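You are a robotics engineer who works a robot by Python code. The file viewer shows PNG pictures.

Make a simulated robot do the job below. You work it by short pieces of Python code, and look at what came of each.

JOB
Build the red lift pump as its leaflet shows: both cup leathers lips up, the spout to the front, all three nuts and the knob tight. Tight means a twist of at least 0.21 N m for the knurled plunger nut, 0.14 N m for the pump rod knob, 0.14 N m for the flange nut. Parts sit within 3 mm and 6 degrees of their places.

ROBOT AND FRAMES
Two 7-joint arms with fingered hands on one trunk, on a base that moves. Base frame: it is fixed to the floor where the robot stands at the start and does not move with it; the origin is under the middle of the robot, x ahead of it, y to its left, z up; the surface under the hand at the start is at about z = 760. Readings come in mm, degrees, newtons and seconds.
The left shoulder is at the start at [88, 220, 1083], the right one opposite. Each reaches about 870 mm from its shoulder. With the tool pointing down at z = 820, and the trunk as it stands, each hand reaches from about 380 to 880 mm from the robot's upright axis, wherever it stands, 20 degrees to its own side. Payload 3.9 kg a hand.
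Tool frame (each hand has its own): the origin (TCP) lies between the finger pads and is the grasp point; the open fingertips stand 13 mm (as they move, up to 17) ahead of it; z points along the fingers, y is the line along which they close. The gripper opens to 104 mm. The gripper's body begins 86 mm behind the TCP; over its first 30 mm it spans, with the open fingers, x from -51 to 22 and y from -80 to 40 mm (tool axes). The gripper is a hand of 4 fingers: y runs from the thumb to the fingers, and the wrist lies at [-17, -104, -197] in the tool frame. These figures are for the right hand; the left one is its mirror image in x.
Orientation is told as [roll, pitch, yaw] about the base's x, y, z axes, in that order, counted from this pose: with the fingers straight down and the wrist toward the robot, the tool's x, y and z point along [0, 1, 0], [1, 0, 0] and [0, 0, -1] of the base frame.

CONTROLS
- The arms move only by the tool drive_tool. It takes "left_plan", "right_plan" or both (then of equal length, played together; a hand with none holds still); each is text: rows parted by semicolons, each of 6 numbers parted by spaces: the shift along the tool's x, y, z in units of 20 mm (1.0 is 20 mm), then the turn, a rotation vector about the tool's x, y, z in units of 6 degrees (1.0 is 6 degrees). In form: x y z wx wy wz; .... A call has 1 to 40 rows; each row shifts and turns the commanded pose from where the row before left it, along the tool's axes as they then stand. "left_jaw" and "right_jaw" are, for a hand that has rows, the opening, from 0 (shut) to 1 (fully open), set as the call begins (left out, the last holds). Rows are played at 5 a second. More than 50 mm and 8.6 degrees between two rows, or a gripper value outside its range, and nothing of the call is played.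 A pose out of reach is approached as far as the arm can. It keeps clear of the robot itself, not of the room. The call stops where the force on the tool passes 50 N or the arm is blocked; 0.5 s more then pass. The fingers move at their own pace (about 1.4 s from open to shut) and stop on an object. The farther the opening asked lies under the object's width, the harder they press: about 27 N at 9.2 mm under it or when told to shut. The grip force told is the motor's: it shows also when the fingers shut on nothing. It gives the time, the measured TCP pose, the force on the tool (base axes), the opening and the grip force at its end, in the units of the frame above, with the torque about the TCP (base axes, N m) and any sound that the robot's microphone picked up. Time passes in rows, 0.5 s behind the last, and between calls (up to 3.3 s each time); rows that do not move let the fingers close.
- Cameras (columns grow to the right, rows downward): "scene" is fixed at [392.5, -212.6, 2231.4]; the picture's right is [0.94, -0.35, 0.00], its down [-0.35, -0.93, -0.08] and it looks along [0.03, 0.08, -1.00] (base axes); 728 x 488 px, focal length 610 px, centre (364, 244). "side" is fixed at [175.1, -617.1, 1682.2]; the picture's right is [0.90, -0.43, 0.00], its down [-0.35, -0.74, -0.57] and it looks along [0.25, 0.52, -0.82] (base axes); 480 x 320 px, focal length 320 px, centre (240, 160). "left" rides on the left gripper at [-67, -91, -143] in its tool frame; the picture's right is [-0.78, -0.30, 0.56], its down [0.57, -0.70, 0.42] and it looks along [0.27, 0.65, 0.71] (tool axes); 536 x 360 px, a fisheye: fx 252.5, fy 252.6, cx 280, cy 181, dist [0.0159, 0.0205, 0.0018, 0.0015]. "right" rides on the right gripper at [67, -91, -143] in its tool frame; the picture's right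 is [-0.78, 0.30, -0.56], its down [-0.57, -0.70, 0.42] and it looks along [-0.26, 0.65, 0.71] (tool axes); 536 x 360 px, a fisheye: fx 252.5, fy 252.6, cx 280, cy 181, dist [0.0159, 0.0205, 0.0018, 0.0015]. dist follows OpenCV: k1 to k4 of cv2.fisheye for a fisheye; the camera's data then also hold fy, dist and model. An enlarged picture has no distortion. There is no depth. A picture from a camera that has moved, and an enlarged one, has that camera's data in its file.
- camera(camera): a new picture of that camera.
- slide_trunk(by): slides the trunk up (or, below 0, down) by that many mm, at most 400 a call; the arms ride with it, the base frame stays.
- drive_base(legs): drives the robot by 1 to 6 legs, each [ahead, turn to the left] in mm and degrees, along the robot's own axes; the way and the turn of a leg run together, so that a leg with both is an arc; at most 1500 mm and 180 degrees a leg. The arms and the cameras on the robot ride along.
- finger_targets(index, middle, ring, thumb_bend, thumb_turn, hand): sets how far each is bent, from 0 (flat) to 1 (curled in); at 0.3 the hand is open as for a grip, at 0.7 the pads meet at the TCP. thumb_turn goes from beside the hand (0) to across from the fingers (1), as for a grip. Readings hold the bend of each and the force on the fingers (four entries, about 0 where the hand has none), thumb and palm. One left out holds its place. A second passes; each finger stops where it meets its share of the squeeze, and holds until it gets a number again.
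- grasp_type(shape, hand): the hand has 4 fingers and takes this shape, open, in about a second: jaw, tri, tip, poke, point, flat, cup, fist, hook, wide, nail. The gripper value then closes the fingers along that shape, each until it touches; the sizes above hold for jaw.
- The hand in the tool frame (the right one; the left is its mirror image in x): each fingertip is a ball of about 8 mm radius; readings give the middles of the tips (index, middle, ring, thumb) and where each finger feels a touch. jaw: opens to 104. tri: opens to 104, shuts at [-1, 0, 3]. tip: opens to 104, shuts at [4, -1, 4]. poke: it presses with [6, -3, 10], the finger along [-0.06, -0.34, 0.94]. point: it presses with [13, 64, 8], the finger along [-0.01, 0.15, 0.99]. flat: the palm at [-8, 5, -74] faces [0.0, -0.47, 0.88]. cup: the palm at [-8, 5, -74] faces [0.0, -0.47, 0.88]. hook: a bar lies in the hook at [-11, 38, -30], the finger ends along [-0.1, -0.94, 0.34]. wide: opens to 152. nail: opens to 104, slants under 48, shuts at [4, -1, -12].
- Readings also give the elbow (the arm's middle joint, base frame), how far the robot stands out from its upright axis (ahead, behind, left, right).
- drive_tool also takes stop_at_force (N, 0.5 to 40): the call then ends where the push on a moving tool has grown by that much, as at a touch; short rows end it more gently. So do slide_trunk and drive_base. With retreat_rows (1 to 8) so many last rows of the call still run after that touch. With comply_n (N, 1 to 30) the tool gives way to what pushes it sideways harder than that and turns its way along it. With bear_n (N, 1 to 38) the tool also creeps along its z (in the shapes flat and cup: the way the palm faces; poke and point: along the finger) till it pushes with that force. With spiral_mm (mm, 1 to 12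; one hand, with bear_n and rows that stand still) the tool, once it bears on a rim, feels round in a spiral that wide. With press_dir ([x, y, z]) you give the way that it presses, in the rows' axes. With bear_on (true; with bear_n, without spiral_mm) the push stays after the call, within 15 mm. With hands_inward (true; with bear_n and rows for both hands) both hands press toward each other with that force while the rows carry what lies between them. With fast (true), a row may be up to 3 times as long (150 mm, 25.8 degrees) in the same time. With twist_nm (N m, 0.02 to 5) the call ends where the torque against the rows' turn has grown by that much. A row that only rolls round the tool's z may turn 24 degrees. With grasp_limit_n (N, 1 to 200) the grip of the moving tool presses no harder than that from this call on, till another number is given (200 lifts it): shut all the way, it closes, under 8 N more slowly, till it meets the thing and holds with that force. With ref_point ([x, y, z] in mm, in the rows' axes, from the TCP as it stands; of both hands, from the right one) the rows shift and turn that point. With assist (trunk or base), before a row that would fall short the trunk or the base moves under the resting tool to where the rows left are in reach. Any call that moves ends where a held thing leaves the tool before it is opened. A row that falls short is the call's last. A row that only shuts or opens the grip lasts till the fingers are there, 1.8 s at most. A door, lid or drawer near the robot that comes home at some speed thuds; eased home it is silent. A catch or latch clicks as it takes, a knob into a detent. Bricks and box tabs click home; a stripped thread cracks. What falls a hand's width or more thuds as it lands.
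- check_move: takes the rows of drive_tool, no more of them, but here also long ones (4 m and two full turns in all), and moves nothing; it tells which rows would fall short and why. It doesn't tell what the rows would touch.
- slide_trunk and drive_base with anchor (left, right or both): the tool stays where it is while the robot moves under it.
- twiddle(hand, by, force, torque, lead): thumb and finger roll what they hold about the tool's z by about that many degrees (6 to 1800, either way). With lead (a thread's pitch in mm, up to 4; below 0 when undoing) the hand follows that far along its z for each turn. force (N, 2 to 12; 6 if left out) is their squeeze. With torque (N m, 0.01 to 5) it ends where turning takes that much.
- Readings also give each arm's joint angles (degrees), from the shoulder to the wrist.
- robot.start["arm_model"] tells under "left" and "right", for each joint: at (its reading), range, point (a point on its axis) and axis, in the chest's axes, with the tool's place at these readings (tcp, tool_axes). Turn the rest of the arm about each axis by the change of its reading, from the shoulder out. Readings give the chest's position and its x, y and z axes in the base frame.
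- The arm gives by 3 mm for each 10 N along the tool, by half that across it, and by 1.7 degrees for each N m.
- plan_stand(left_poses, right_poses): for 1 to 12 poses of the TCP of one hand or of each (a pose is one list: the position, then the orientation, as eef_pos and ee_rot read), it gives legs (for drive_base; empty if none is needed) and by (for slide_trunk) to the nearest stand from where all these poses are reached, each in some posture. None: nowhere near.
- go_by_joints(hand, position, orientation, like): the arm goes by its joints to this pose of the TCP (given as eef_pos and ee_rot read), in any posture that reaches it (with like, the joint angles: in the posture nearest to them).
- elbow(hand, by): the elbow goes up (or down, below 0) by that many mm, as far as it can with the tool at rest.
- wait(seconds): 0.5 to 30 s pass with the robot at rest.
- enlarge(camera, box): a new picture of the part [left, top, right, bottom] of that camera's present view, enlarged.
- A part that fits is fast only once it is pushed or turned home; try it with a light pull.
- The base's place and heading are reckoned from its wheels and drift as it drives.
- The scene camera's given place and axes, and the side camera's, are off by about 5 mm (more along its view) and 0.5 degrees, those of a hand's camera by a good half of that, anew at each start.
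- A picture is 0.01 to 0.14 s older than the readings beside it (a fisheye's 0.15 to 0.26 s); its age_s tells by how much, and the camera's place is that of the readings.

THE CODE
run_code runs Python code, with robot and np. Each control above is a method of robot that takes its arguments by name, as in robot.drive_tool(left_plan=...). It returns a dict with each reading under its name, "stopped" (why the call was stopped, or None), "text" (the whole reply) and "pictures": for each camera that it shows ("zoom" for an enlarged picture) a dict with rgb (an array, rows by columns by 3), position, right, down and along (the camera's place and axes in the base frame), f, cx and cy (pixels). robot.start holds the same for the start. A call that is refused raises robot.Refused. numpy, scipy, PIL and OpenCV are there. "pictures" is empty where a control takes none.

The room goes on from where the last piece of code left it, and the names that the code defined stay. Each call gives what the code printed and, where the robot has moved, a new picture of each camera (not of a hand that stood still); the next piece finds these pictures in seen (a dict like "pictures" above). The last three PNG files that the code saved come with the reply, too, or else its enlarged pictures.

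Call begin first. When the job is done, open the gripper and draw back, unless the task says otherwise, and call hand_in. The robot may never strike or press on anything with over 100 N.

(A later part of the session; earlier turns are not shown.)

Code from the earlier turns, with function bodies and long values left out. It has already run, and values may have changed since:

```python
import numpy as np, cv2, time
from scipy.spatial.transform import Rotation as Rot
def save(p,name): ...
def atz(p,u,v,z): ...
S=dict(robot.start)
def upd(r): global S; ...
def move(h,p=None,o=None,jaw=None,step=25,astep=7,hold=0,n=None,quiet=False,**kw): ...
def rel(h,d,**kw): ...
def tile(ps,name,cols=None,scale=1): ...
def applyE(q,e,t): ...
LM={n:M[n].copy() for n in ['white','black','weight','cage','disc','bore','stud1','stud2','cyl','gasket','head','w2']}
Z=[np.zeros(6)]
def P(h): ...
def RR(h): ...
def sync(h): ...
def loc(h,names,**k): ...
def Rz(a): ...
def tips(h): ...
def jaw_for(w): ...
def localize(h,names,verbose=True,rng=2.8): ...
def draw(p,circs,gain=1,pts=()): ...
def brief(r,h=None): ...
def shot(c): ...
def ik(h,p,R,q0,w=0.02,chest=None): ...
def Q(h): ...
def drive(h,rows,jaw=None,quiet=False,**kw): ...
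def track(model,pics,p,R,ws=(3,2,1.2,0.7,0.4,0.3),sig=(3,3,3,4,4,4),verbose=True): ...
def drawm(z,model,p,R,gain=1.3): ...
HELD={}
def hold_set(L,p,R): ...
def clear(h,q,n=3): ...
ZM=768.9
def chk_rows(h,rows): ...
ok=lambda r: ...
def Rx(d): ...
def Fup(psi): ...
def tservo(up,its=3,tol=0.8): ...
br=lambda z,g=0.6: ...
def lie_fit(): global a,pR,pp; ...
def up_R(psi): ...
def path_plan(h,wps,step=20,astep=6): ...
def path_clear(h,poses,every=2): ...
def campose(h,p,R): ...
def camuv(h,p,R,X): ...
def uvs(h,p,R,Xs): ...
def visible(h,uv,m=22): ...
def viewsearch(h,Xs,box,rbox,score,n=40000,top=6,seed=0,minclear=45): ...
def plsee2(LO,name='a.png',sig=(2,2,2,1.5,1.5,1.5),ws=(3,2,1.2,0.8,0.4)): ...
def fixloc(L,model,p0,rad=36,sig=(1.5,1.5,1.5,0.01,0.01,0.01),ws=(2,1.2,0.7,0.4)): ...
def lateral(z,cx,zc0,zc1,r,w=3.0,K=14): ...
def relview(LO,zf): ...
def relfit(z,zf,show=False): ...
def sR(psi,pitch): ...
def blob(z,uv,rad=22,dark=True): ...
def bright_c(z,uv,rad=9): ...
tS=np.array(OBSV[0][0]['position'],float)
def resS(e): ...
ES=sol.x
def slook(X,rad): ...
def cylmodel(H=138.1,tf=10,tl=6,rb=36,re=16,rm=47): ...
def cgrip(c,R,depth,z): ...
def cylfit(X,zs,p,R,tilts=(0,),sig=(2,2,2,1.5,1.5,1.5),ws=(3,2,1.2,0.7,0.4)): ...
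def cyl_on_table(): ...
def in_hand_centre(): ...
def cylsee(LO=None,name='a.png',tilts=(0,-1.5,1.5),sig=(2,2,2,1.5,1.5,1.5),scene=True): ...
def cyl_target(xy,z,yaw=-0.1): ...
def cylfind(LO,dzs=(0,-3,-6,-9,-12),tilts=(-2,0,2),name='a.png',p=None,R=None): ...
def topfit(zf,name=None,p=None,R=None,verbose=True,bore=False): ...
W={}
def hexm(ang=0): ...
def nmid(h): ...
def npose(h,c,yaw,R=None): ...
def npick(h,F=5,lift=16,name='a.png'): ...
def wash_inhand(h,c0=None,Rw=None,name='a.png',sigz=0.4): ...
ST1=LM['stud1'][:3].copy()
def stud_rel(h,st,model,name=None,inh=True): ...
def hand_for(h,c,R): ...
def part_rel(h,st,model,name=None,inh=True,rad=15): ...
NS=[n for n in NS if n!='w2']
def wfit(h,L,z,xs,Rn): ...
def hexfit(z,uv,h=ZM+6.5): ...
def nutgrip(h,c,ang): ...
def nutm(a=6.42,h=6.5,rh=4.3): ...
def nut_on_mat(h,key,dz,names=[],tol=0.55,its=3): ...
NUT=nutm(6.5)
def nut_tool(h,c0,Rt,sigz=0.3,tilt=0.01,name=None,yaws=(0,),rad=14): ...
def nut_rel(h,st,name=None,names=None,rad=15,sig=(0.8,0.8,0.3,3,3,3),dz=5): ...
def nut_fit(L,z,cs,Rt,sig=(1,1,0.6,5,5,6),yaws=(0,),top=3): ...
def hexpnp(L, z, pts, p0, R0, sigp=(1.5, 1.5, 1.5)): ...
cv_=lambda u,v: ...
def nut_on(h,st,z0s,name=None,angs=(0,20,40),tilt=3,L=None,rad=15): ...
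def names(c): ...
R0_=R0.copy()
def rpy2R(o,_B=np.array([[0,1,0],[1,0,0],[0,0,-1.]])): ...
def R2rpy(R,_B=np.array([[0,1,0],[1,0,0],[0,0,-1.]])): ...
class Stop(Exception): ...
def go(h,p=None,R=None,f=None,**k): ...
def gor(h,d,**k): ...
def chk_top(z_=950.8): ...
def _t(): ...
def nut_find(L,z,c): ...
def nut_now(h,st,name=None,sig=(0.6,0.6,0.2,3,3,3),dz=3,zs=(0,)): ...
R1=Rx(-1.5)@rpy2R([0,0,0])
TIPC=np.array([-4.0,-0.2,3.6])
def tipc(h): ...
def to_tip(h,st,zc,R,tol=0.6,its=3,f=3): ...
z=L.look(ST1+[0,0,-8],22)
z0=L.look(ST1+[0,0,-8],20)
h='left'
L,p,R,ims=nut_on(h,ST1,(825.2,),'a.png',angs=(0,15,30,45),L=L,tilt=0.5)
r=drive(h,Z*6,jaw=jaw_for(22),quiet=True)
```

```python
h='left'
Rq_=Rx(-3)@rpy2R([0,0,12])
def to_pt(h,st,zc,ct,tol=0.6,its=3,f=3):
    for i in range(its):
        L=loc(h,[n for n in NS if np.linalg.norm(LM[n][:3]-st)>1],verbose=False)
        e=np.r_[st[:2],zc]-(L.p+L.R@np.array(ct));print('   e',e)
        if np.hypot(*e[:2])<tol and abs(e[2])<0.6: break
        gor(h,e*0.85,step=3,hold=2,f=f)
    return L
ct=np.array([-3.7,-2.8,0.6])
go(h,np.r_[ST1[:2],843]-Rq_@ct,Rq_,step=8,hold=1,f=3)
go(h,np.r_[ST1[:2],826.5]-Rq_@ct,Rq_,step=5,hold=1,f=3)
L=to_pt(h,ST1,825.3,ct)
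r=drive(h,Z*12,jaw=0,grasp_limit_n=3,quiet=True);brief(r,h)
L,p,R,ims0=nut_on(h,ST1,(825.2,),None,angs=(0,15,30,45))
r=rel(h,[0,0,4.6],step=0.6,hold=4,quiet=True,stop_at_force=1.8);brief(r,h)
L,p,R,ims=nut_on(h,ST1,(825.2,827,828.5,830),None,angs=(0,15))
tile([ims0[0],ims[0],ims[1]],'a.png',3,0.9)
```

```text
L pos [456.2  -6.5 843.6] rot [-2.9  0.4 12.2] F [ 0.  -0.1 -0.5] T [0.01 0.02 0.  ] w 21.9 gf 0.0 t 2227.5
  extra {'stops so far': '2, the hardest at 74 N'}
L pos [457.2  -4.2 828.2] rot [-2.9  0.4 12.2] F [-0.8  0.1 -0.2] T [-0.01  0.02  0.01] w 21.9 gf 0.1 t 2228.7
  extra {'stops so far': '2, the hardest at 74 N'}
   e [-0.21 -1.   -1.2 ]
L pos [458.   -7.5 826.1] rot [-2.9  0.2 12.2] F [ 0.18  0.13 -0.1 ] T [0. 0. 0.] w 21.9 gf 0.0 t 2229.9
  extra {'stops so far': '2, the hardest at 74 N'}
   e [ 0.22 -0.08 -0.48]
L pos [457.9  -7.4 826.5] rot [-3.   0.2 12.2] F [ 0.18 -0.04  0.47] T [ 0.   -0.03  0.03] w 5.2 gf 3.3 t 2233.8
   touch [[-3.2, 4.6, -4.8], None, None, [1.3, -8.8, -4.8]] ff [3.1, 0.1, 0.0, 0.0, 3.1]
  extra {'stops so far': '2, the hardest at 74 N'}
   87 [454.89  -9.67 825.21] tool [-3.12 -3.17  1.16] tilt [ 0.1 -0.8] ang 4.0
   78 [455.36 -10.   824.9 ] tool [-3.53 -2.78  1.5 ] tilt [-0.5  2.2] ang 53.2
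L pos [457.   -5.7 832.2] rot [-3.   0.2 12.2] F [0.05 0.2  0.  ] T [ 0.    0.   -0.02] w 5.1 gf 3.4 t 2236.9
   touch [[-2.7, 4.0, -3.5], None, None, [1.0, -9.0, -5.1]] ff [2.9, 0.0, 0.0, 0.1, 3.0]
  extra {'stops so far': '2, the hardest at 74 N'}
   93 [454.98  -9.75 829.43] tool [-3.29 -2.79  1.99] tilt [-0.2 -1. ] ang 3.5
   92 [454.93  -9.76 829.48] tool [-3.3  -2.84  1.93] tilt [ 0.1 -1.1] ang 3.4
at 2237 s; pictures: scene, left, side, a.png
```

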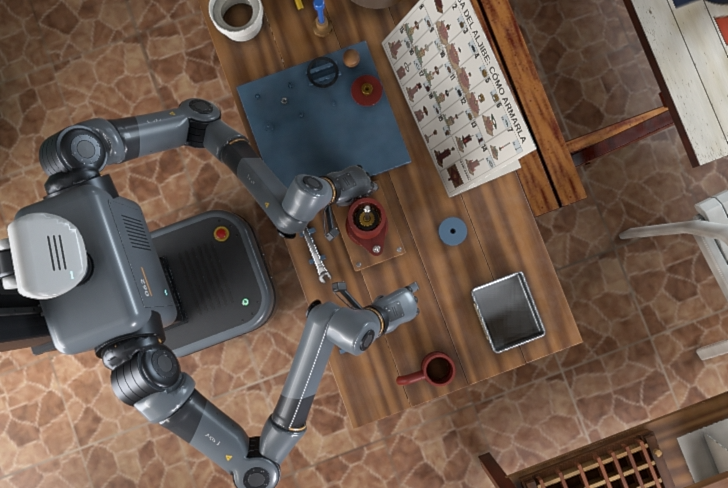

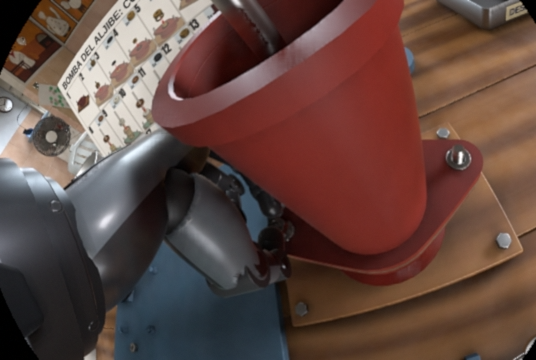

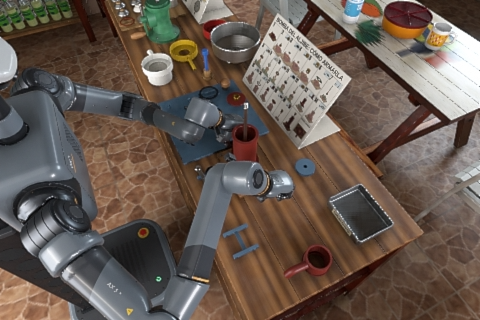

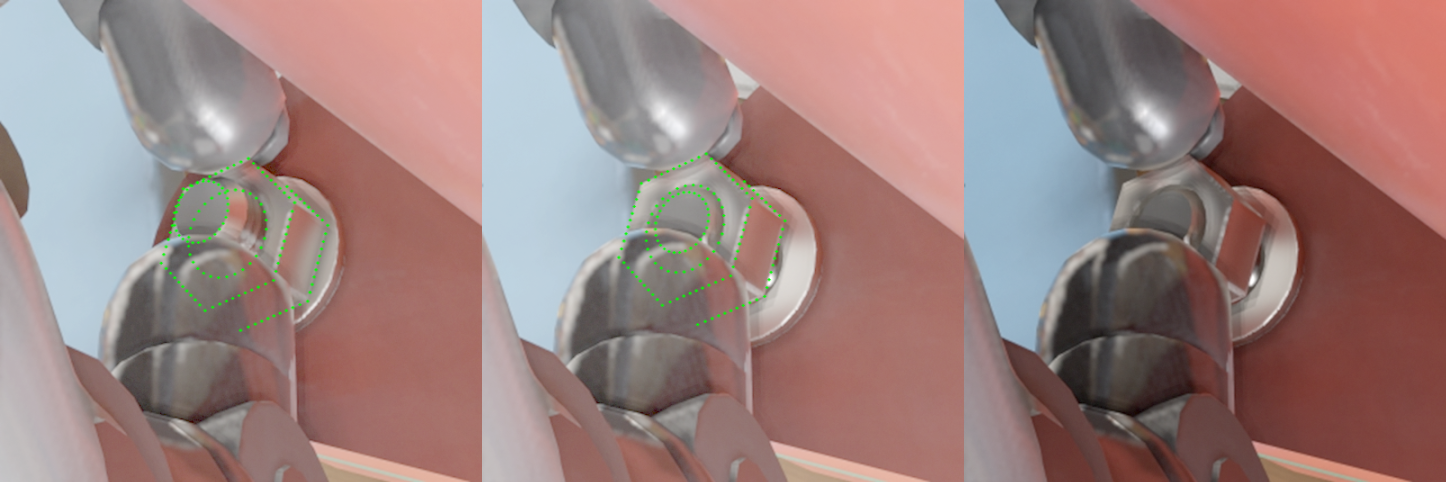

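```python
h='left'
hold_set(L,p,R);ct=HELD[h][0].copy()
r=rel(h,[0,-0.2,2.0],step=0.6,hold=2,quiet=True,stop_at_force=1.8);brief(r,h)
L,p,R,ims0=nut_on(h,ST1,(830,831.5),None,angs=(3,))
c_=P(h)+RR(h)@ct;Rn_=Rx(-3)@rpy2R([0,0,-8])
r=move(h,c_+[0,0,-3.8]-Rn_@ct,Rn_,n=16,hold=3,quiet=True,stop_at_force=1.8);brief(r,h)
L,p,R,ims=nut_on(h,ST1,(827,828.5,830),None,angs=(-17,-5))
tile([ims0[0],ims[0],ims[1]],'a.png',3,0.9)
```

```text
L pos [457.6  -7.2 834. ] rot [-2.9  0.4 12.1] F [0.23 0.24 0.28] T [ 0.    0.05 -0.02] w 5.1 gf 3.1 t 2238.8
   touch [[-3.4, 4.1, -3.4], None, None, [0.7, -9.4, -5.2]] ff [2.9, 0.0, 0.0, 0.0, 3.1]
  extra {'stops so far': '2, the hardest at 74 N'}
   97 [455.14  -9.91 831.33] tool [-3.33 -3.04  1.72] tilt [ 1.3 -1.4] ang 3.3
   77 [455.13 -10.04 830.12] tool [-3.39 -3.07  2.94] tilt [2.6 3.3] ang 0.8
L pos [459.2  -6.4 830.8] rot [-3.1 -0.2 -7.9] F [-0.11 -0.3  -0.16] T [-0.05  0.    0.01] w 5.1 gf 3.0 t 2243.3
   touch [[-3.3, 3.8, -4.4], None, None, [0.6, -9.3, -4.2]] ff [2.9, 0.0, 0.0, 0.0, 2.9]
  extra {'stops so far': '2, the hardest at 74 N'}
   82 [454.77  -9.79 828.93] tool [-3.64 -3.51  1.23] tilt [2.7 0. ] ang 44.1
   75 [455.47 -10.51 827.81] tool [-4.19 -2.72  2.38] tilt [-1.7  5.2] ang 40.0
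at 2244 s; pictures: scene, left, side, a.png
```

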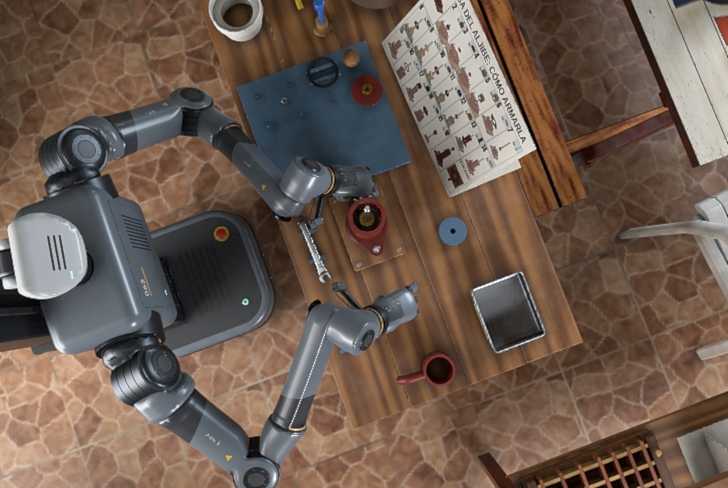

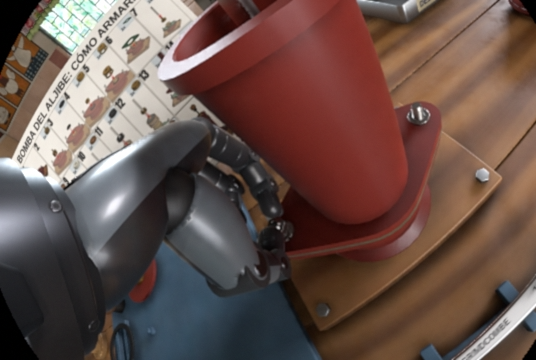

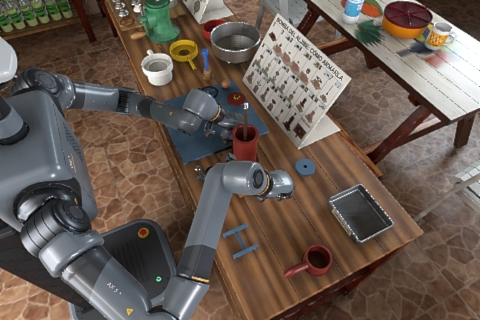

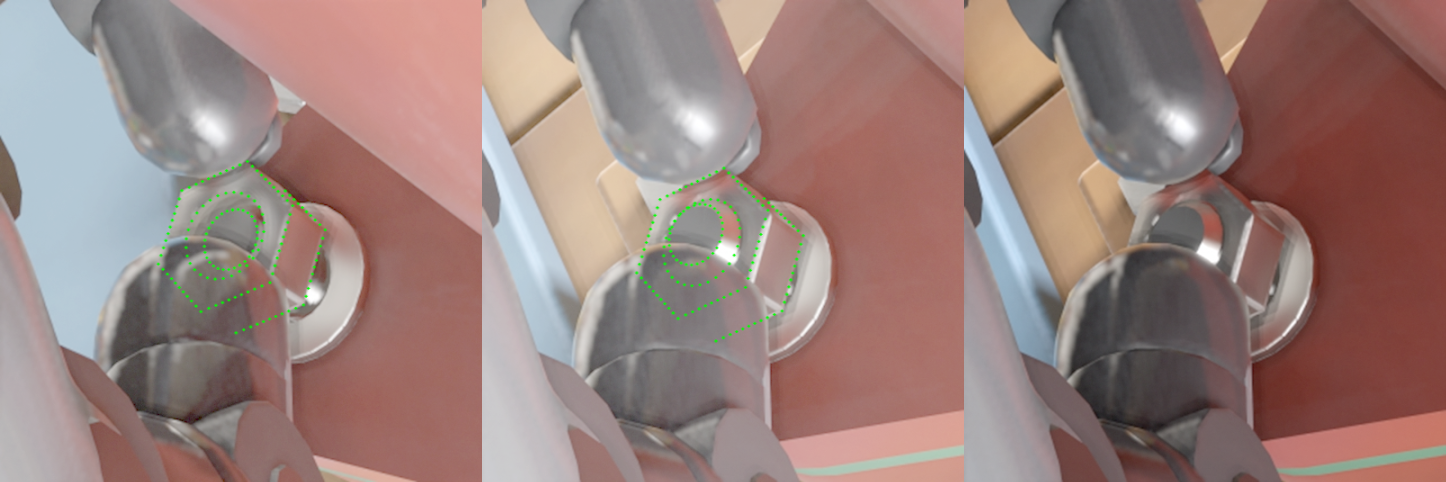

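```python
h='left'
sc=shot('scene');scE=applyE(sc,ES,tS)
for uv in[(215,22),(270,200),(353,428)]: print('table edge',atz(scE,*uv,759))
for uv in[(238,87),(280,207),(409,162),(366,42)]: print('mat',atz(scE,*uv,ZM))
def tiltR(psi,al):
    R=rpy2R([0,0,psi]);return Rot.from_rotvec(R[:,1]*np.radians(al)).as_matrix()@R
for psi,al,c in[(-90,62,(385,130)),(-75,62,(385,130)),(-60,62,(385,130)),(-75,66,(375,110)),(-100,62,(385,130))]:
    R=tiltR(psi,al);p=np.r_[c,ZM+9]-R@np.array([-3.3,-3,-4.5])
    q=Q(h)
    rows,poses=path_plan(h,[([440,80,870],rpy2R([0,0,-20])),([420,130,860],rpy2R([0,0,psi+15])),(p+[0,0,50],R),(p,R)])
    for pp_,RR_ in poses: q,e=ik(h,pp_,RR_,q)
    print(psi,al,'z axis',R[:,2],'cam',p+R@[-67,-91,-143],'wrist',p+R@[17,-104,-197],np.round(q),round(e,1),clear(h,q,3),len(rows))
print([ (j['range']) for j in robot.start['arm_model']['left']['joints']] if 'joints' in robot.start['arm_model']['left'] else robot.start['arm_model']['left'].keys())
```

```text
table edge [278.43 536.49 759.  ]
table edge [256.08  67.67 759.  ]
table edge [ 256.73 -514.13  759.  ]
mat [277.69 356.52 768.9 ]
mat [273.92  41.28 768.9 ]
mat [605.56  35.92 768.9 ]
mat [612.01 353.82 768.9 ]
-90 62 z axis [ 0.88  0.   -0.47] cam [232.81 218.   786.68] wrist [224.56 231.   886.2 ] [ -9.  45. -29. 133.  25. -30. -63.] 0.0 [(11, 'cam', 'table'), (26, 'palm', 'table'), (35, 'neck', 'table')] 29
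-75 62 z axis [ 0.85  0.23 -0.47] cam [215.22 175.61 786.68] wrist [203.89 186.03 886.2 ] [ -6.  44. -39. 129. -14. -35. -26.] 0.0 [(26, 'palm', 'table'), (28, 'cam', 'table'), (35, 'neck', 'table')] 26
-60 62 z axis [ 0.76  0.44 -0.47] cam [209.2  130.11 786.68] wrist [195.56 137.25 886.2 ] [ 10.  51. -55. 126. -31. -55.   6.] 0.0 [(26, 'palm', 'table'), (33, 'cam', 'table'), (35, 'neck', 'table')] 24
-75 66 z axis [ 0.88  0.24 -0.41] cam [204.98 155.55 776.04] wrist [186.97 164.18 874.74] [ -6.  42. -42. 127. -26. -34. -20.] 0.0 [(21, 'palm', 'table'), (28, 'neck', 'table'), (35, 'cam', 'table')] 27
-100 62 z axis [ 0.87 -0.15 -0.47] cam [250.4  243.09 786.68] wrist [244.54 257.33 886.2 ] [ -8.  46. -21. 133.  55. -34. -89.] 0.0 [(-3, 'cam', 'table'), (26, 'palm', 'table'), (35, 'neck', 'table')] 30
dict_keys(['at', 'range', 'point', 'axis', 'slides', 'tcp', 'tool_axes'])
at 2244 s; pictures: none, as the robot has not moved
```

```python
h='left'
print(robot.start['arm_model']['left']['range'])
gor(h,[0,0,13],step=1.5,f=2)
gor(h,[0,22,14],step=8,f=3)
assert 4<S['left_gripper_width']<8
RF=tiltR(-72,66);piv=np.array([-3.3,-3,-4.5]);pF=np.r_[378,118,ZM+9]-RF@piv
rows,poses=path_plan(h,[([445,80,860],rpy2R([0,0,-20])),([420,120,830],rpy2R([0,0,-55]))],step=18)
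r=drive(h,rows,quiet=True);brief(r,h);assert not r['stopped']
rows,poses=path_plan(h,[(pF+[10,0,55],tiltR(-68,35)),(pF+[0,0,45],RF)],step=12)
print(chk_rows(h,rows));path_clear(h,poses,3)
```

```text
[[-66.0, 170.0], [-23.0, 147.0], [-147.0, 147.0], [2.0, 144.0], [-164.0, 164.0], [-115.0, 115.0], [-172.0, 172.0]]
L pos [459.6  -7.5 843.6] rot [-3.1 -0.2 -7.9] F [-0.3  1.  -0.2] T [ 0.02  0.   -0.02] w 5.1 gf 3.1 t 2246.0
   touch [[-3.5, 4.9, -4.3], None, None, [1.4, -9.4, -4.3]] ff [3.0, 0.0, 0.0, 0.0, 3.0]
  extra {'stops so far': '2, the hardest at 74 N'}
L pos [458.5  15.6 856.7] rot [-3.2 -0.2 -7.8] F [-0.5 -0.5  0.3] T [-0.04  0.   -0.02] w 5.1 gf 2.7 t 2247.4
   touch [[-2.9, 3.3, -4.1], None, None, [1.1, -9.0, -5.5]] ff [3.0, 0.0, 0.0, 0.0, 3.0]
  extra {'stops so far': '2, the hardest at 74 N'}
L pos [420.1 120.1 830.8] rot [  0.2   0.1 -55.3] F [0.7 0.  0. ] T [0.02 0.01 0.01] w 5.1 gf 2.7 t 2249.9
   touch [[-3.2, 4.3, -4.0], None, None, [1.4, -8.6, -4.9]] ff [2.9, 0.0, 0.0, 0.0, 3.0]
  extra {'stops so far': '2, the hardest at 74 N'}
every row is in reach
left fingertips at the last pose, as now bent (base frame): [[375.0, 104.0, 821.0], [343.0, 106.0, 855.0], [343.0, 111.0, 875.0], [368.0, 126.0, 828.0]]
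0 [ 28.  48. -27. 122.  59. -75.  -5.] 0.0 [(102, 'palm', 's1'), (109, 'palm', 'cyl')]
3 [ 23.  51. -31. 131.  45. -70.  -9.] 0.0 [(101, 'palm', 's1'), (104, 'palm', 'cyl')]
6 [ 18.  53. -36. 137.  28. -64. -13.] 0.0 [(107, 'palm', 's1'), (108, 'palm', 'cyl')]
9 [ 10.  52. -42. 138.   3. -56. -14.] 0.0 [(85, 'cam', 'table'), (90, 'palm', 'table')]
12 [  1.  49. -44. 134. -23. -44. -14.] 0.0 [(53, 'cam', 'table'), (66, 'palm', 'table')]
at 2250 s; pictures: scene, left, side
```

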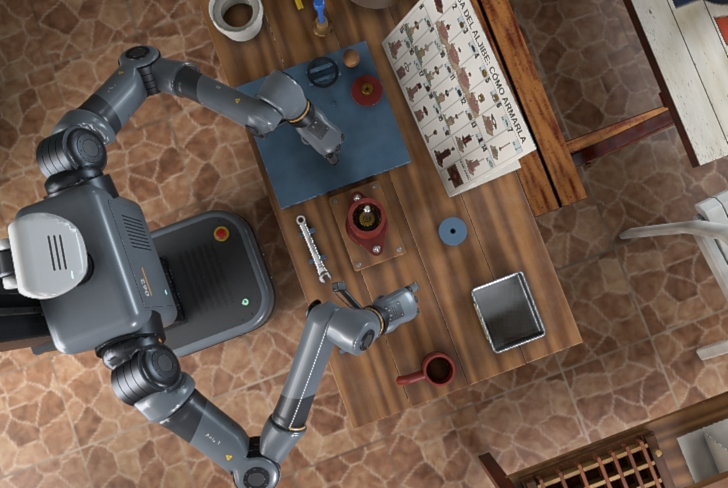

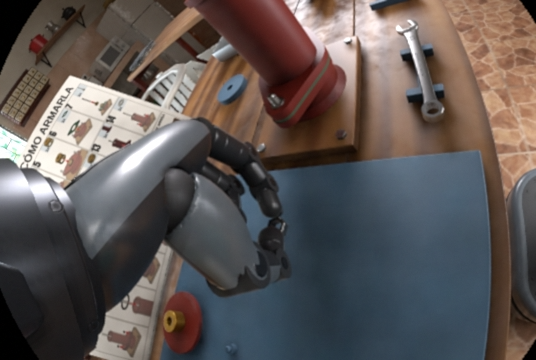

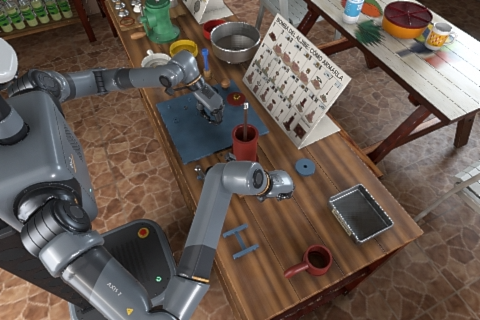

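```python
h='left'
r=drive(h,rows,quiet=True);brief(r,h);assert not r['stopped'];print(Q(h))
go(h,pF+[0,0,6],RF,step=6,hold=1,f=2.5)
X=localize(h,[],verbose=False);z=X.look(X.p+X.R@piv,18)
save(cv2.resize(draw(br(z,0.6),[],1),None,fx=1.3,fy=1.3),'a.png')
```

```text
L pos [384.4 117.2 824.2] rot [ 65.7   0.1 -72. ] F [-1.  -0.8  0.3] T [-0.03  0.01 -0.01] w 5.0 gf 2.9 t 2252.9
   touch [[-3.1, 4.0, -3.5], None, None, [0.5, -9.1, -5.0]] ff [2.7, 0.0, 0.1, 0.0, 2.8]
  extra {'stops so far': '2, the hardest at 74 N'}
[  1.4  49.4 -44.7 133.9 -22.3 -44.3 -13.4]
L pos [383.1 117.2 784.2] rot [ 66.1  -0.1 -71.9] F [ 0.7 -0.8  0.5] T [-0.01 -0.03  0.  ] w 5.0 gf 2.6 t 2254.8
   touch [[-2.8, 4.4, -3.7], None, None, [1.0, -9.0, -5.1]] ff [2.8, 0.0, 0.1, 0.0, 2.8]
  extra {'stops so far': '2, the hardest at 74 N'}
at 2255 s; pictures: scene, left, side, a.png
```

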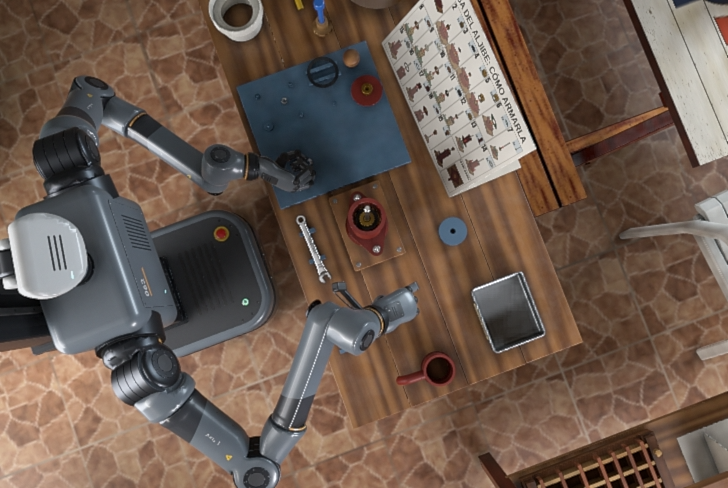

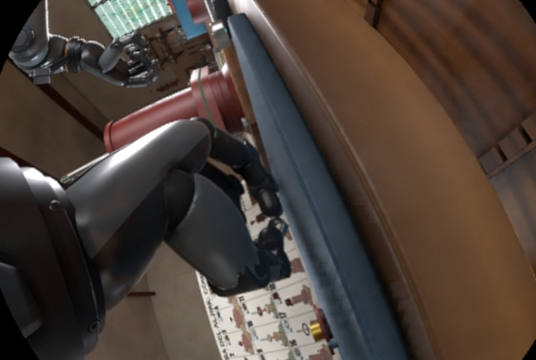

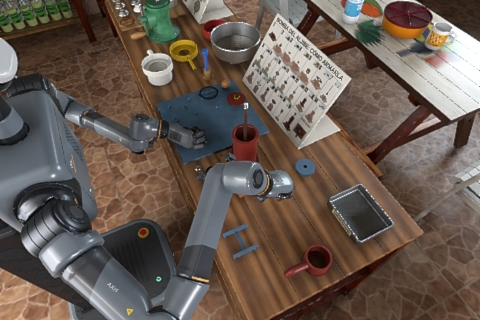

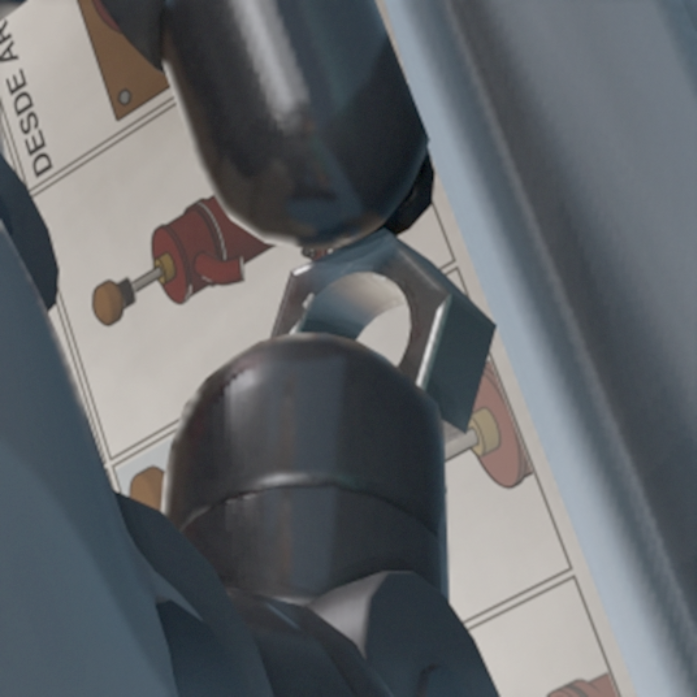

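```python
h='left'
r=rel(h,[0,0,-7.5],step=0.7,hold=2,quiet=True,stop_at_force=1.3);brief(r,h)
X=localize(h,[],verbose=False);z=X.look(X.p+X.R@piv,18)
save(cv2.resize(draw(br(z,0.6),[],1),None,fx=1.3,fy=1.3),'a.png')
```

```text
L pos [385.1 116.4 780.1] rot [ 66.   -0.2 -72. ] F [-0.6  0.2  0.9] T [-0.03  0.02  0.02] w 5.0 gf 3.2 t 2257.4
   touch [[-2.5, 4.3, -3.1], None, None, [-0.5, -9.4, -4.6]] ff [3.7, 0.0, 0.0, 0.1, 2.9]
  STOPPED: stopped in row 8 (left hand): the force on the tool changed by as much as was asked; the commanded pose now li
  extra {'stops so far': '2, the hardest at 74 N'}
L pos [385.1 116.4 780.1] rot [ 66.   -0.2 -72. ] F [-0.6  0.2  0.9] T [-0.03  0.02  0.02] w 5.0 gf 3.2 t 2257.4
   touch [[-2.5, 4.3, -3.1], None, None, [-0.5, -9.4, -4.6]] ff [3.7, 0.0, 0.0, 0.1, 2.9]
  STOPPED: stopped in row 8 (left hand): the force on the tool changed by as much as was asked; the commanded pose now li
  extra {'stops so far': '2, the hardest at 74 N'}
at 2258 s; pictures: scene, left, side, a.png
```

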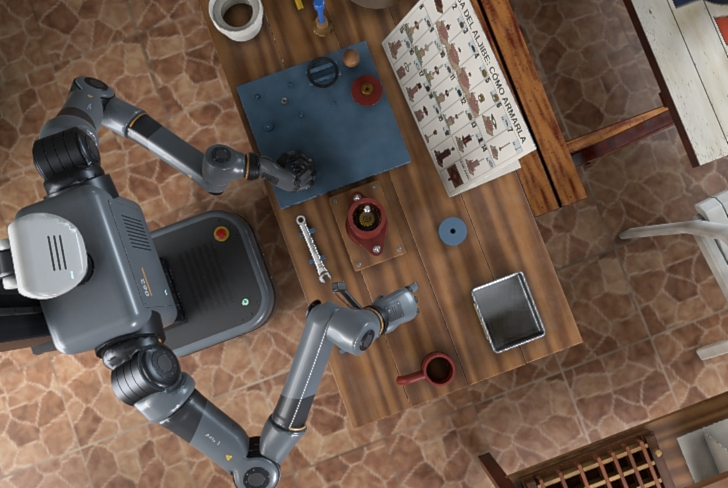

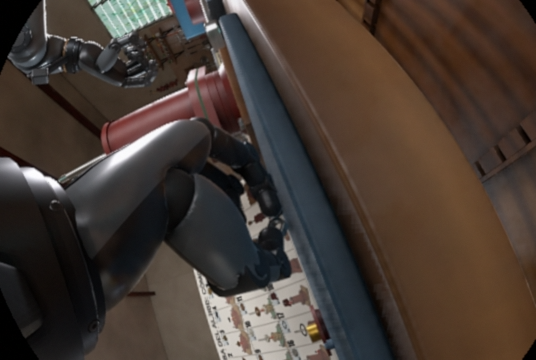

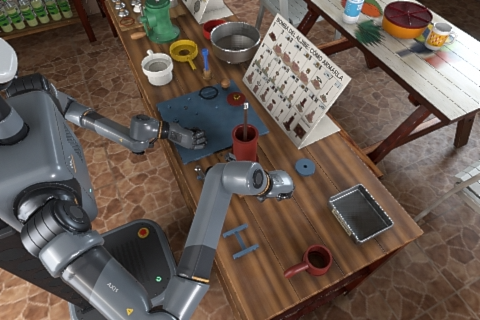

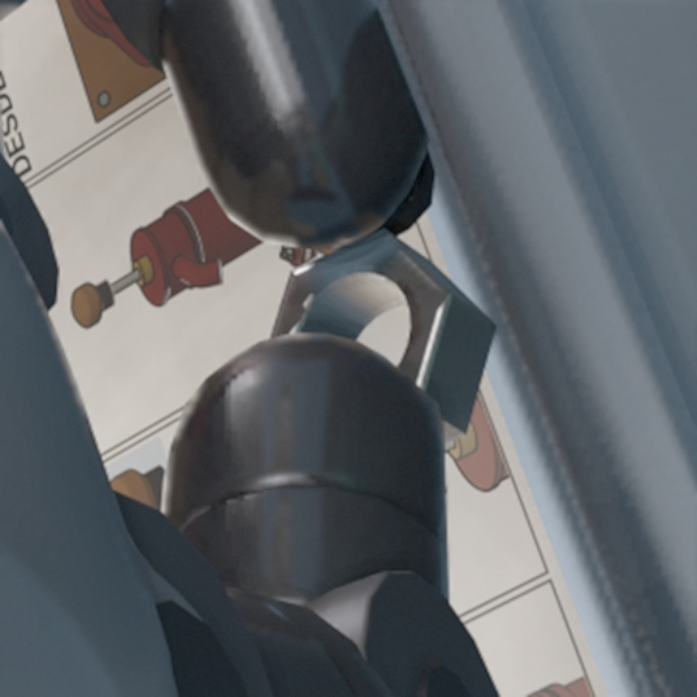

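```python
h='left'
c3=lambda u,v:(u/1.3,v/1.3)
pts=[(5,1,*c3(386,232)),(4,1,*c3(451,291)),(3,1,*c3(424,392)),(0,1,*c3(293,270)),(4,0,*c3(494,326)),(3,0,*c3(467,431))]
Rn0=X.R@rpy2R([0,0,0]).T@Rz(-9)
p2,R2_=hexpnp(X,z,pts,X.p+X.R@[-3.3,-3,1.7],Rn0,(0.7,0.7,0.7));print(p2,X.R.T@(p2-X.p),'axis',R2_[:,2],np.degrees(np.arccos(R2_[2,2])))
V=np.array([[7.5*np.cos(np.radians(30+60*k)),7.5*np.sin(np.radians(30+60*k)),t] for t in(0,6.5) for k in range(6)])
print(p2+V@R2_.T,'com',p2+R2_[:,2]*3.25,X.p)
```

```text
[ 0.  -1.7  1.1 -1.7 -0.9  1.3 -1.   1.   0.9  0.5 -0.2  0.4  1.1  0.1  0.2]
[384.93 119.73 776.81] [-2.88 -2.85  2.38] axis [-0.9  -0.33  0.28] 73.96323410443013
[[388.07 113.53 779.65]
 [387.17 119.6  783.97]
 [384.03 125.79 781.13]
 [381.8  125.92 773.97]
 [382.69 119.85 769.65]
 [385.83 113.66 772.49]
 [382.2  111.39 781.45]
 [381.3  117.45 785.76]
 [378.17 123.65 782.92]
 [375.93 123.77 775.77]
 [376.83 117.71 771.45]
 [379.96 111.51 774.29]] com [382.   118.65 777.71] [384.84 116.72 780.42]
at 2258 s; pictures: none, as the robot has not moved
```

```python
h='left'
r=drive(h,Z*5,jaw=jaw_for(26),grasp_limit_n=200,quiet=True);brief(r,h)
X=localize(h,[],verbose=False);z=X.look(X.p+X.R@piv,22)
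im0=draw(br(z,0.6),[],1)
sync(h);gor(h,[0,0,25],step=5,f=3)
X=localize(h,[],verbose=False);z=X.look(np.array([378,117,773.]),22)
tile([im0,draw(br(z,0.6),[],1)],'a.png',2,1.2)
```

```text
L pos [385.1 116.2 780.3] rot [ 66.   -0.2 -72. ] F [-0.13  0.13  1.08] T [-0.02 -0.01 -0.01] w 26.5 gf 0.1 t 2260.2
   touch [[-18.3, 35.0, -12.9], None, None, None] ff [1.4, 0.0, 0.0, 0.0, 0.0]
  extra {'stops so far': '2, the hardest at 74 N'}
L pos [384.5 117.4 806.2] rot [ 66.   -0.1 -72. ] F [-0.7  0.2  0.2] T [0.02 0.02 0.  ] w 26.1 gf 0.0 t 2262.2
  extra {'stops so far': '2, the hardest at 74 N'}
at 2263 s; pictures: scene, left, side, a.png
```

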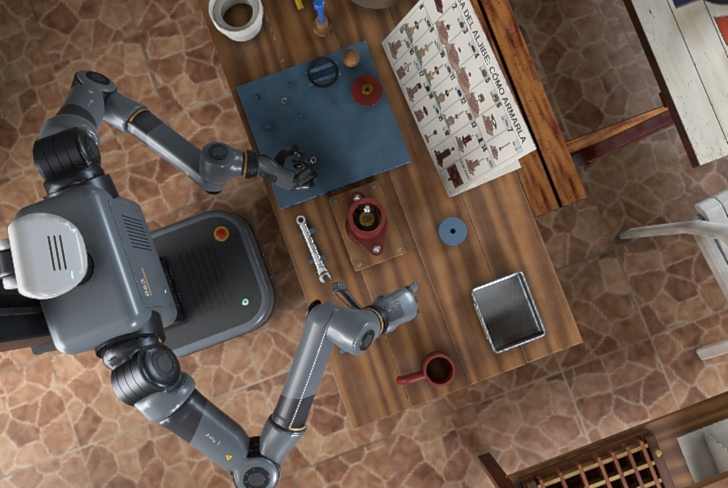

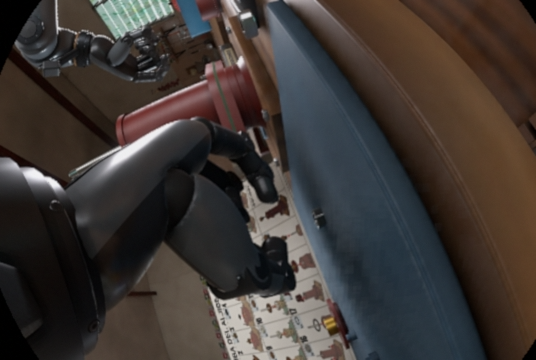

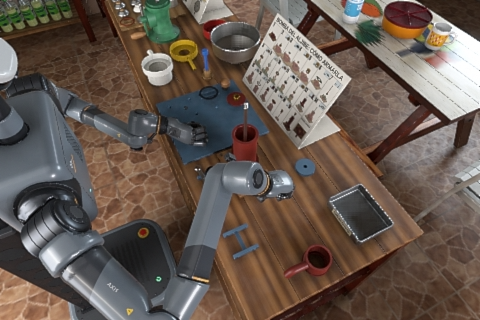

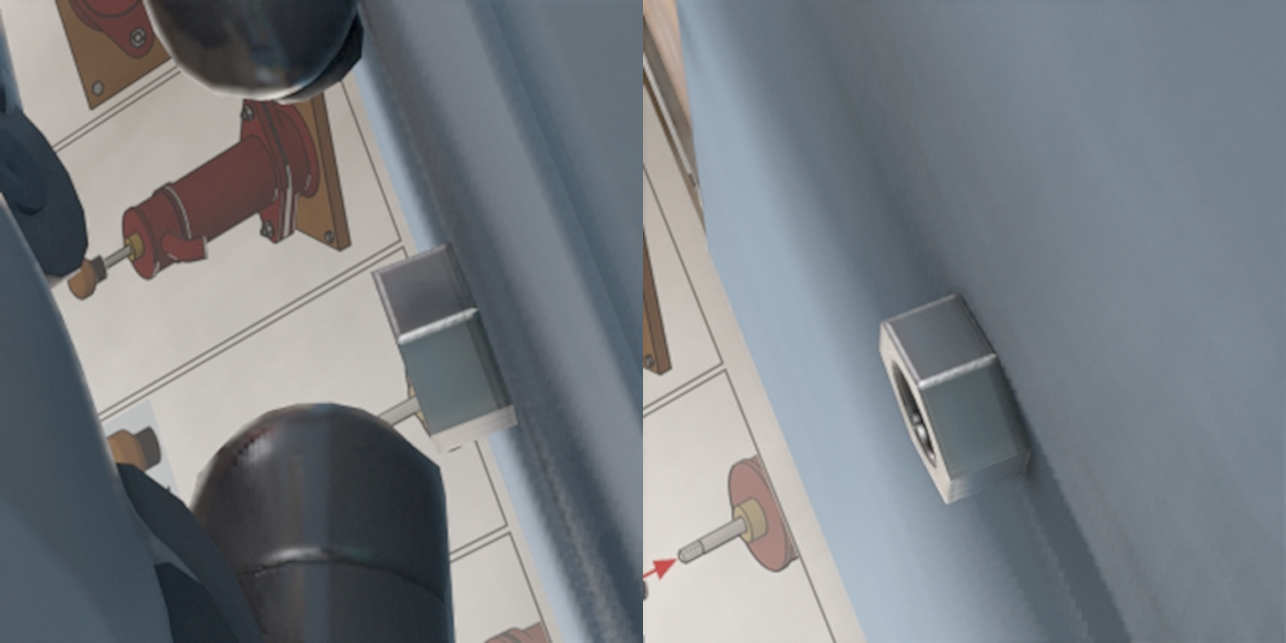

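```python
zs=slook([388,120,772],14);save(draw(br(zs,0.7),[],1),'a.png')
res=[]
for a_ in(0,15,30,45):
  for dx in(-18,-14,-10,-6,-2,0,2,4,6):
    for dy in(-3,0,3):
        p,R=track(NUT[:2],[zs],np.array([388+dx,120+dy,ZM]),Rz(a_),sig=(3,3,0.05,0.01,0.01,10),ws=(2,1.0,0.5),verbose=False);res.append((LASTINL,p,R))
res.sort(key=lambda x:-x[0])
for n,p,R in res[:3]: print(n,p,np.degrees(np.arctan2(R[1,0],R[0,0]))%60)
```

```text
70 [389.02 120.44 768.9 ] 31.566335923464607
69 [389.03 120.44 768.9 ] 31.78821392519518
61 [389.   120.43 768.9 ] 33.710176638414026
at 2263 s; pictures: a.png
```

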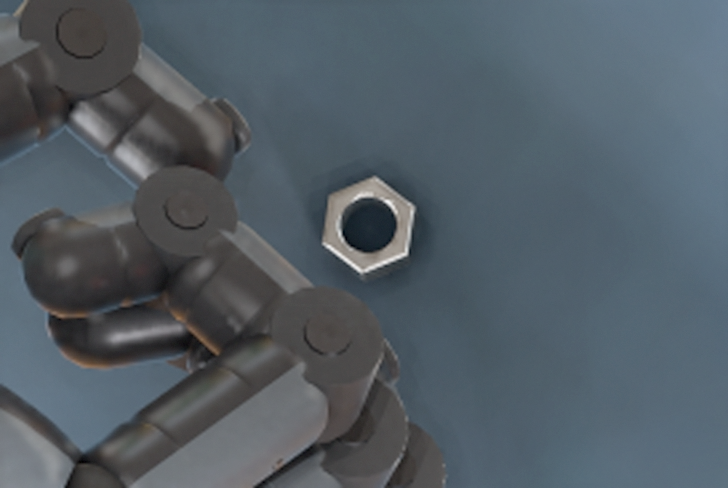

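```python
h='left'
W['n2']=np.array([389.02,120.44,ZM]);W['n2R']=Rz(31.6)
gor(h,[0,0,25],step=10)
rows,poses=path_plan(h,[(pF+[10,0,65],tiltR(-68,35)),([420,130,850],rpy2R([0,0,-55])),([420,200,850],rpy2R([0,0,0]))],step=15)
r=drive(h,rows,jaw=jaw_for(24),quiet=True);brief(r,h);assert not r['stopped']
pg,Rg=nutgrip(h,W['n1'],12.8)
go(h,pg+[0,0,50],Rg,step=15)
go(h,pg+[0,0,25],Rg,step=12,hold=1)
go(h,pg+[0,0,6],Rg,step=8,hold=2,f=3);print(Q(h))
im1=nut_on_mat(h,'n1',5,names=['bFL','bNL','ringin']);save(im1,'a.png')
```

```text
L pos [383.8 115.9 829. ] rot [ 66.   -0.1 -72. ] F [ 1.1 -0.1 -0.7] T [-0.01  0.01 -0.02] w 26.1 gf 0.1 t 2263.6
  extra {'stops so far': '2, the hardest at 74 N'}
L pos [420.8 199.5 850.1] rot [ 0.  -0.2  0.1] F [ 0.9  0.3 -0.4] T [ 0.03  0.02 -0.01] w 24.3 gf 0.1 t 2268.7
  extra {'stops so far': '2, the hardest at 74 N'}
L pos [373.1 288.9 817.4] rot [-0.1 -0.2 25.8] F [-0.2 -1.8  0.2] T [-0.03  0.02 -0.01] w 24.3 gf 0.0 t 2270.7
  extra {'stops so far': '2, the hardest at 74 N'}
L pos [374.2 287.8 792.7] rot [ 0.2  0.3 26.1] F [ 0.3  0.  -0.6] T [0.   0.03 0.  ] w 24.3 gf 0.1 t 2271.6
  extra {'stops so far': '2, the hardest at 74 N'}
L pos [372.9 287.7 773.2] rot [ 0.2  0.2 26.1] F [-0.07 -0.31  0.01] T [-0.03 -0.03 -0.03] w 24.3 gf 0.1 t 2273.2
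  extra {'stops so far': '2, the hardest at 74 N'}
[  2.7  49.3 -21.8 129.8  13.4 -89.8  66.4]
  nut [373.58 282.57 768.82] 12.8 112 err [ 1.14 -0.72 -1.  ]
  nut [372.41 282.31 769.46] 12.4 108 err [ 0.29  0.08 -0.53]
at 2275 s; pictures: scene, left, side, a.png
```

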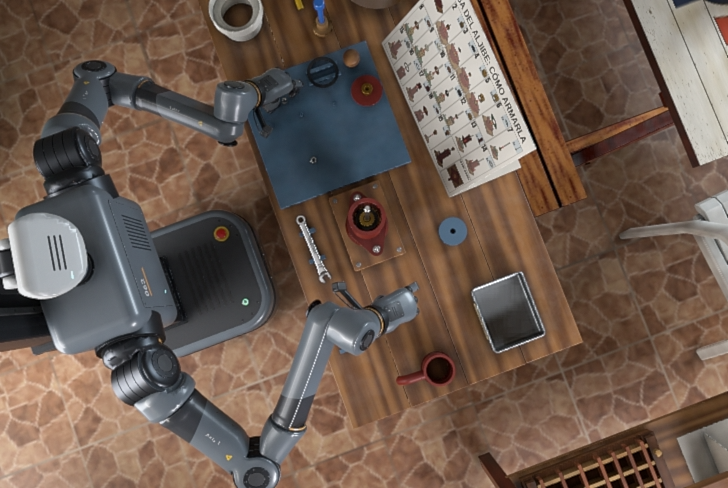

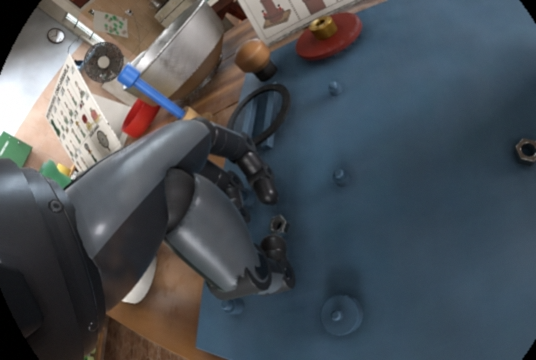

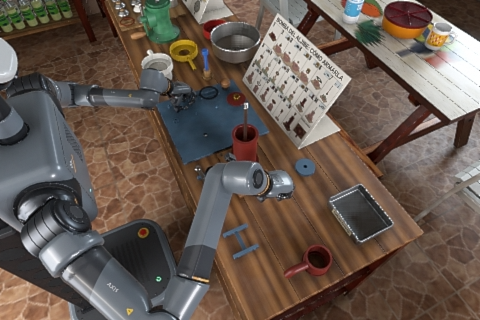

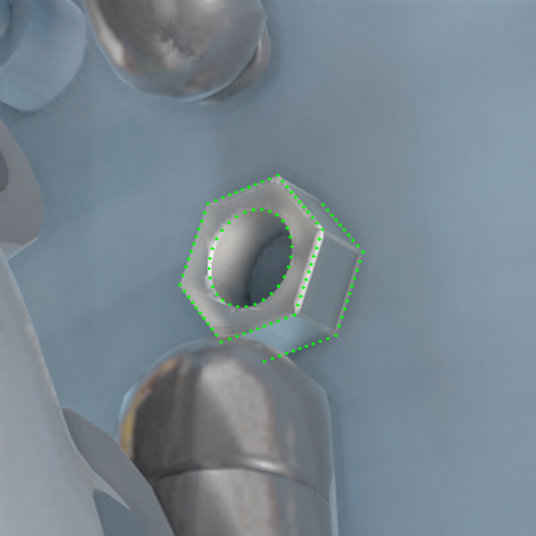

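```python
h='left'
def nut_pick(h,ang):
    s=-1 if h=='left' else 1
    r=drive(h,Z*10,bear_n=3,quiet=True);brief(r,h)
    X,q,Rq,im0=nut_tool(h,[s*4.6,-2.2,-3.3],RR(h).T@Rz(ang),sigz=0.05)
    assert abs(HELD[h][0][0]-s*4.4)<1.0
    r=drive(h,Z*8,jaw=0.0,grasp_limit_n=2.8,bear_n=3,quiet=True);brief(r,h);sync(h)
    gor(h,[0,0,16],step=8,hold=2)
    assert 4<S[h+'_gripper_width']<11
def nut_inhand(h,L,z,name='a.png'):
    s=-1 if h=='left' else 1
    tc=S[h+'_touch'];ym=-3.0
    try: ym=0.5*(tc[0][1]+tc[3][1])*0.5-1.5
    except Exception: pass
    res=[]
    for x in(3.7,2.7):
      for zz in(0.5,1.6):
        for t in(-10,-4,2,8):
            D=Rot.from_rotvec(L.R[:,1]*np.radians(t)).as_matrix()
            p,R=track(NUT,[z],L.p+L.R@np.array([s*x,ym,zz]),D@L.R@R0_.T@Rz(s*10),sig=(1,0.25,0.8,3,3,3),ws=(0.7,0.45,0.3,0.2),verbose=False);res.append((LASTINL,p,R))
    res.sort(key=lambda x:-x[0])
    for n,p,R in res[:3]: print('  ',n,p,'tool',L.R.T@(p-L.p),'tilt',np.round(R[:2,2]*57.3,1),'ang',round(np.degrees(np.arctan2(R[1,0],R[0,0])),1))
    n,p,R=res[0];hold_set(L,p,R)
    tile([drawm(br(z,0.6),NUT,p,R),draw(br(z,0.6),[],1)],name,2,1.2)
    return p,R
nut_pick(h,12.8)
R1=Rx(-3)@rpy2R([0,0,0])
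ph=ST1+[0,0,7]-R1@np.array([-3.5,-3,1.3])
rows,poses=path_plan(h,[(P(h)+[10,-10,35],rpy2R([0,0,20])),(ph+[0,80,8],R1),(ph+[0,18,2],R1)],step=22)
r=drive(h,rows,quiet=True);brief(r,h);assert not r['stopped']
go(h,ph,R1,step=8,hold=1,f=2.5)
L=loc(h,[n for n in NS if n!='stud1'],verbose=False);z=L.look(ST1+[0,0,8],15)
p,R=nut_inhand(h,L,z);print(p-ST1)
```

```text
L pos [372.8 287.3 766.4] rot [ 0.2  0.  26.4] F [-0.05 -0.08  1.51] T [-0.02 -0.02 -0.03] w 24.3 gf 0.0 t 2277.5
   touch [[-9.5, 17.5, -5.0], None, None, [-5.8, -15.8, -5.5]] ff [1.2, 0.1, 0.0, 0.1, 1.1]
  extra {'stops so far': '2, the hardest at 74 N'}
   110 [-3.7  -2.31 -3.31] tilt [0.02 0.09] ang 12.8
   110 [-3.7  -2.31 -3.31] tilt [0.02 0.09] ang 12.8
L pos [372.4 287.3 766.3] rot [ 0.2 -0.1 26.4] F [0.28 0.27 2.75] T [-0.03  0.   -0.01] w 9.4 gf 2.5 t 2279.9
   touch [[-6.3, 6.5, -6.7], None, None, [-2.9, -8.8, -8.7]] ff [3.7, 0.0, 0.1, 0.0, 3.6]
  extra {'stops so far': '2, the hardest at 74 N'}
L pos [372.8 286.6 780.1] rot [ 0.1  0.1 26.2] F [ 0.24 -0.06 -0.18] T [-0.01  0.02  0.01] w 8.5 gf 3.3 t 2280.8
   touch [[-4.9, 4.1, -7.8], None, None, [-1.8, -8.8, -10.2]] ff [1.9, 0.0, 0.0, 0.0, 1.9]
  extra {'stops so far': '2, the hardest at 74 N'}
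L pos [414.3 189.  830.5] rot [-1.1 -0.2 11.2] F [-0.5 -0.1  0.8] T [-0.03  0.02  0.05] w 0.0 gf 0.1 t 2282.9
  STOPPED: stopped in row 9 (left hand): the held thing left the tool; the commanded pose is now the measured one
  extra {'stops so far': '2, the hardest at 74 N'}
L pos [414.3 189.  830.5] rot [-1.1 -0.2 11.2] F [-0.5 -0.1  0.8] T [-0.03  0.02  0.05] w 0.0 gf 0.1 t 2282.9
  STOPPED: stopped in row 9 (left hand): the held thing left the tool; the commanded pose is now the measured one
  extra {'stops so far': '2, the hardest at 74 N'}
Traceback (most recent call last):
  File "code345", line 31, in <module>
    r=drive(h,rows,quiet=True);brief(r,h);assert not r['stopped']
                                                 ^^^^^^^^^^^^^^^^
AssertionError
at 2283 s; pictures: scene, left, side, 7360_zoom.png
```

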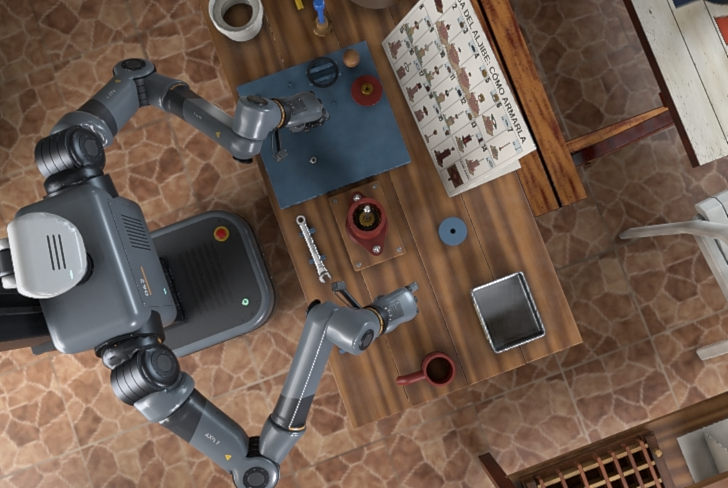

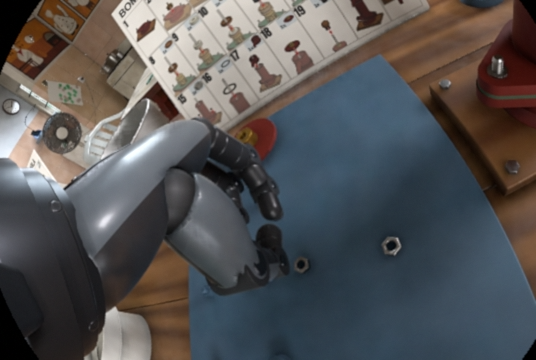

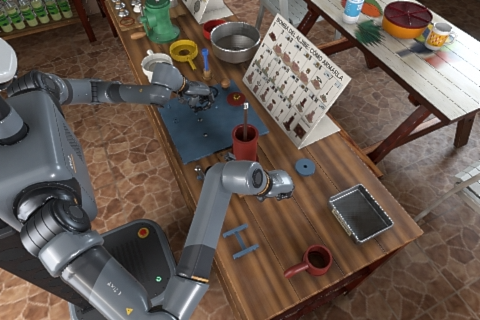

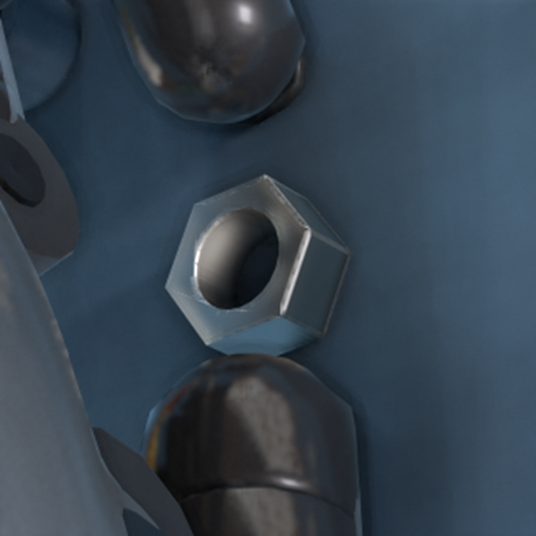

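```python
h='left';sync(h)
r=drive(h,Z*4,jaw=jaw_for(24),grasp_limit_n=200,quiet=True)
L=loc(h,['bFL','bNL','stud1'],verbose=False);full=shot('left')
c=atz(full,302,265,ZM+5);z=L.look(c,11);pN,aN=nut_find(L,z,c)
W['n1']=np.r_[pN[:2],ZM];W['n1R']=Rz(aN)
zb=L.look(W['n2']+[0,0,4],11)
tile([draw(br(z,0.6),[],1),draw(br(zb,0.6),[],1)],'a.png',2,1.2)
```

```text
91 [400.4  198.68 768.92] 22.334290865062624
at 2285 s; pictures: scene, left, side, a.png
```

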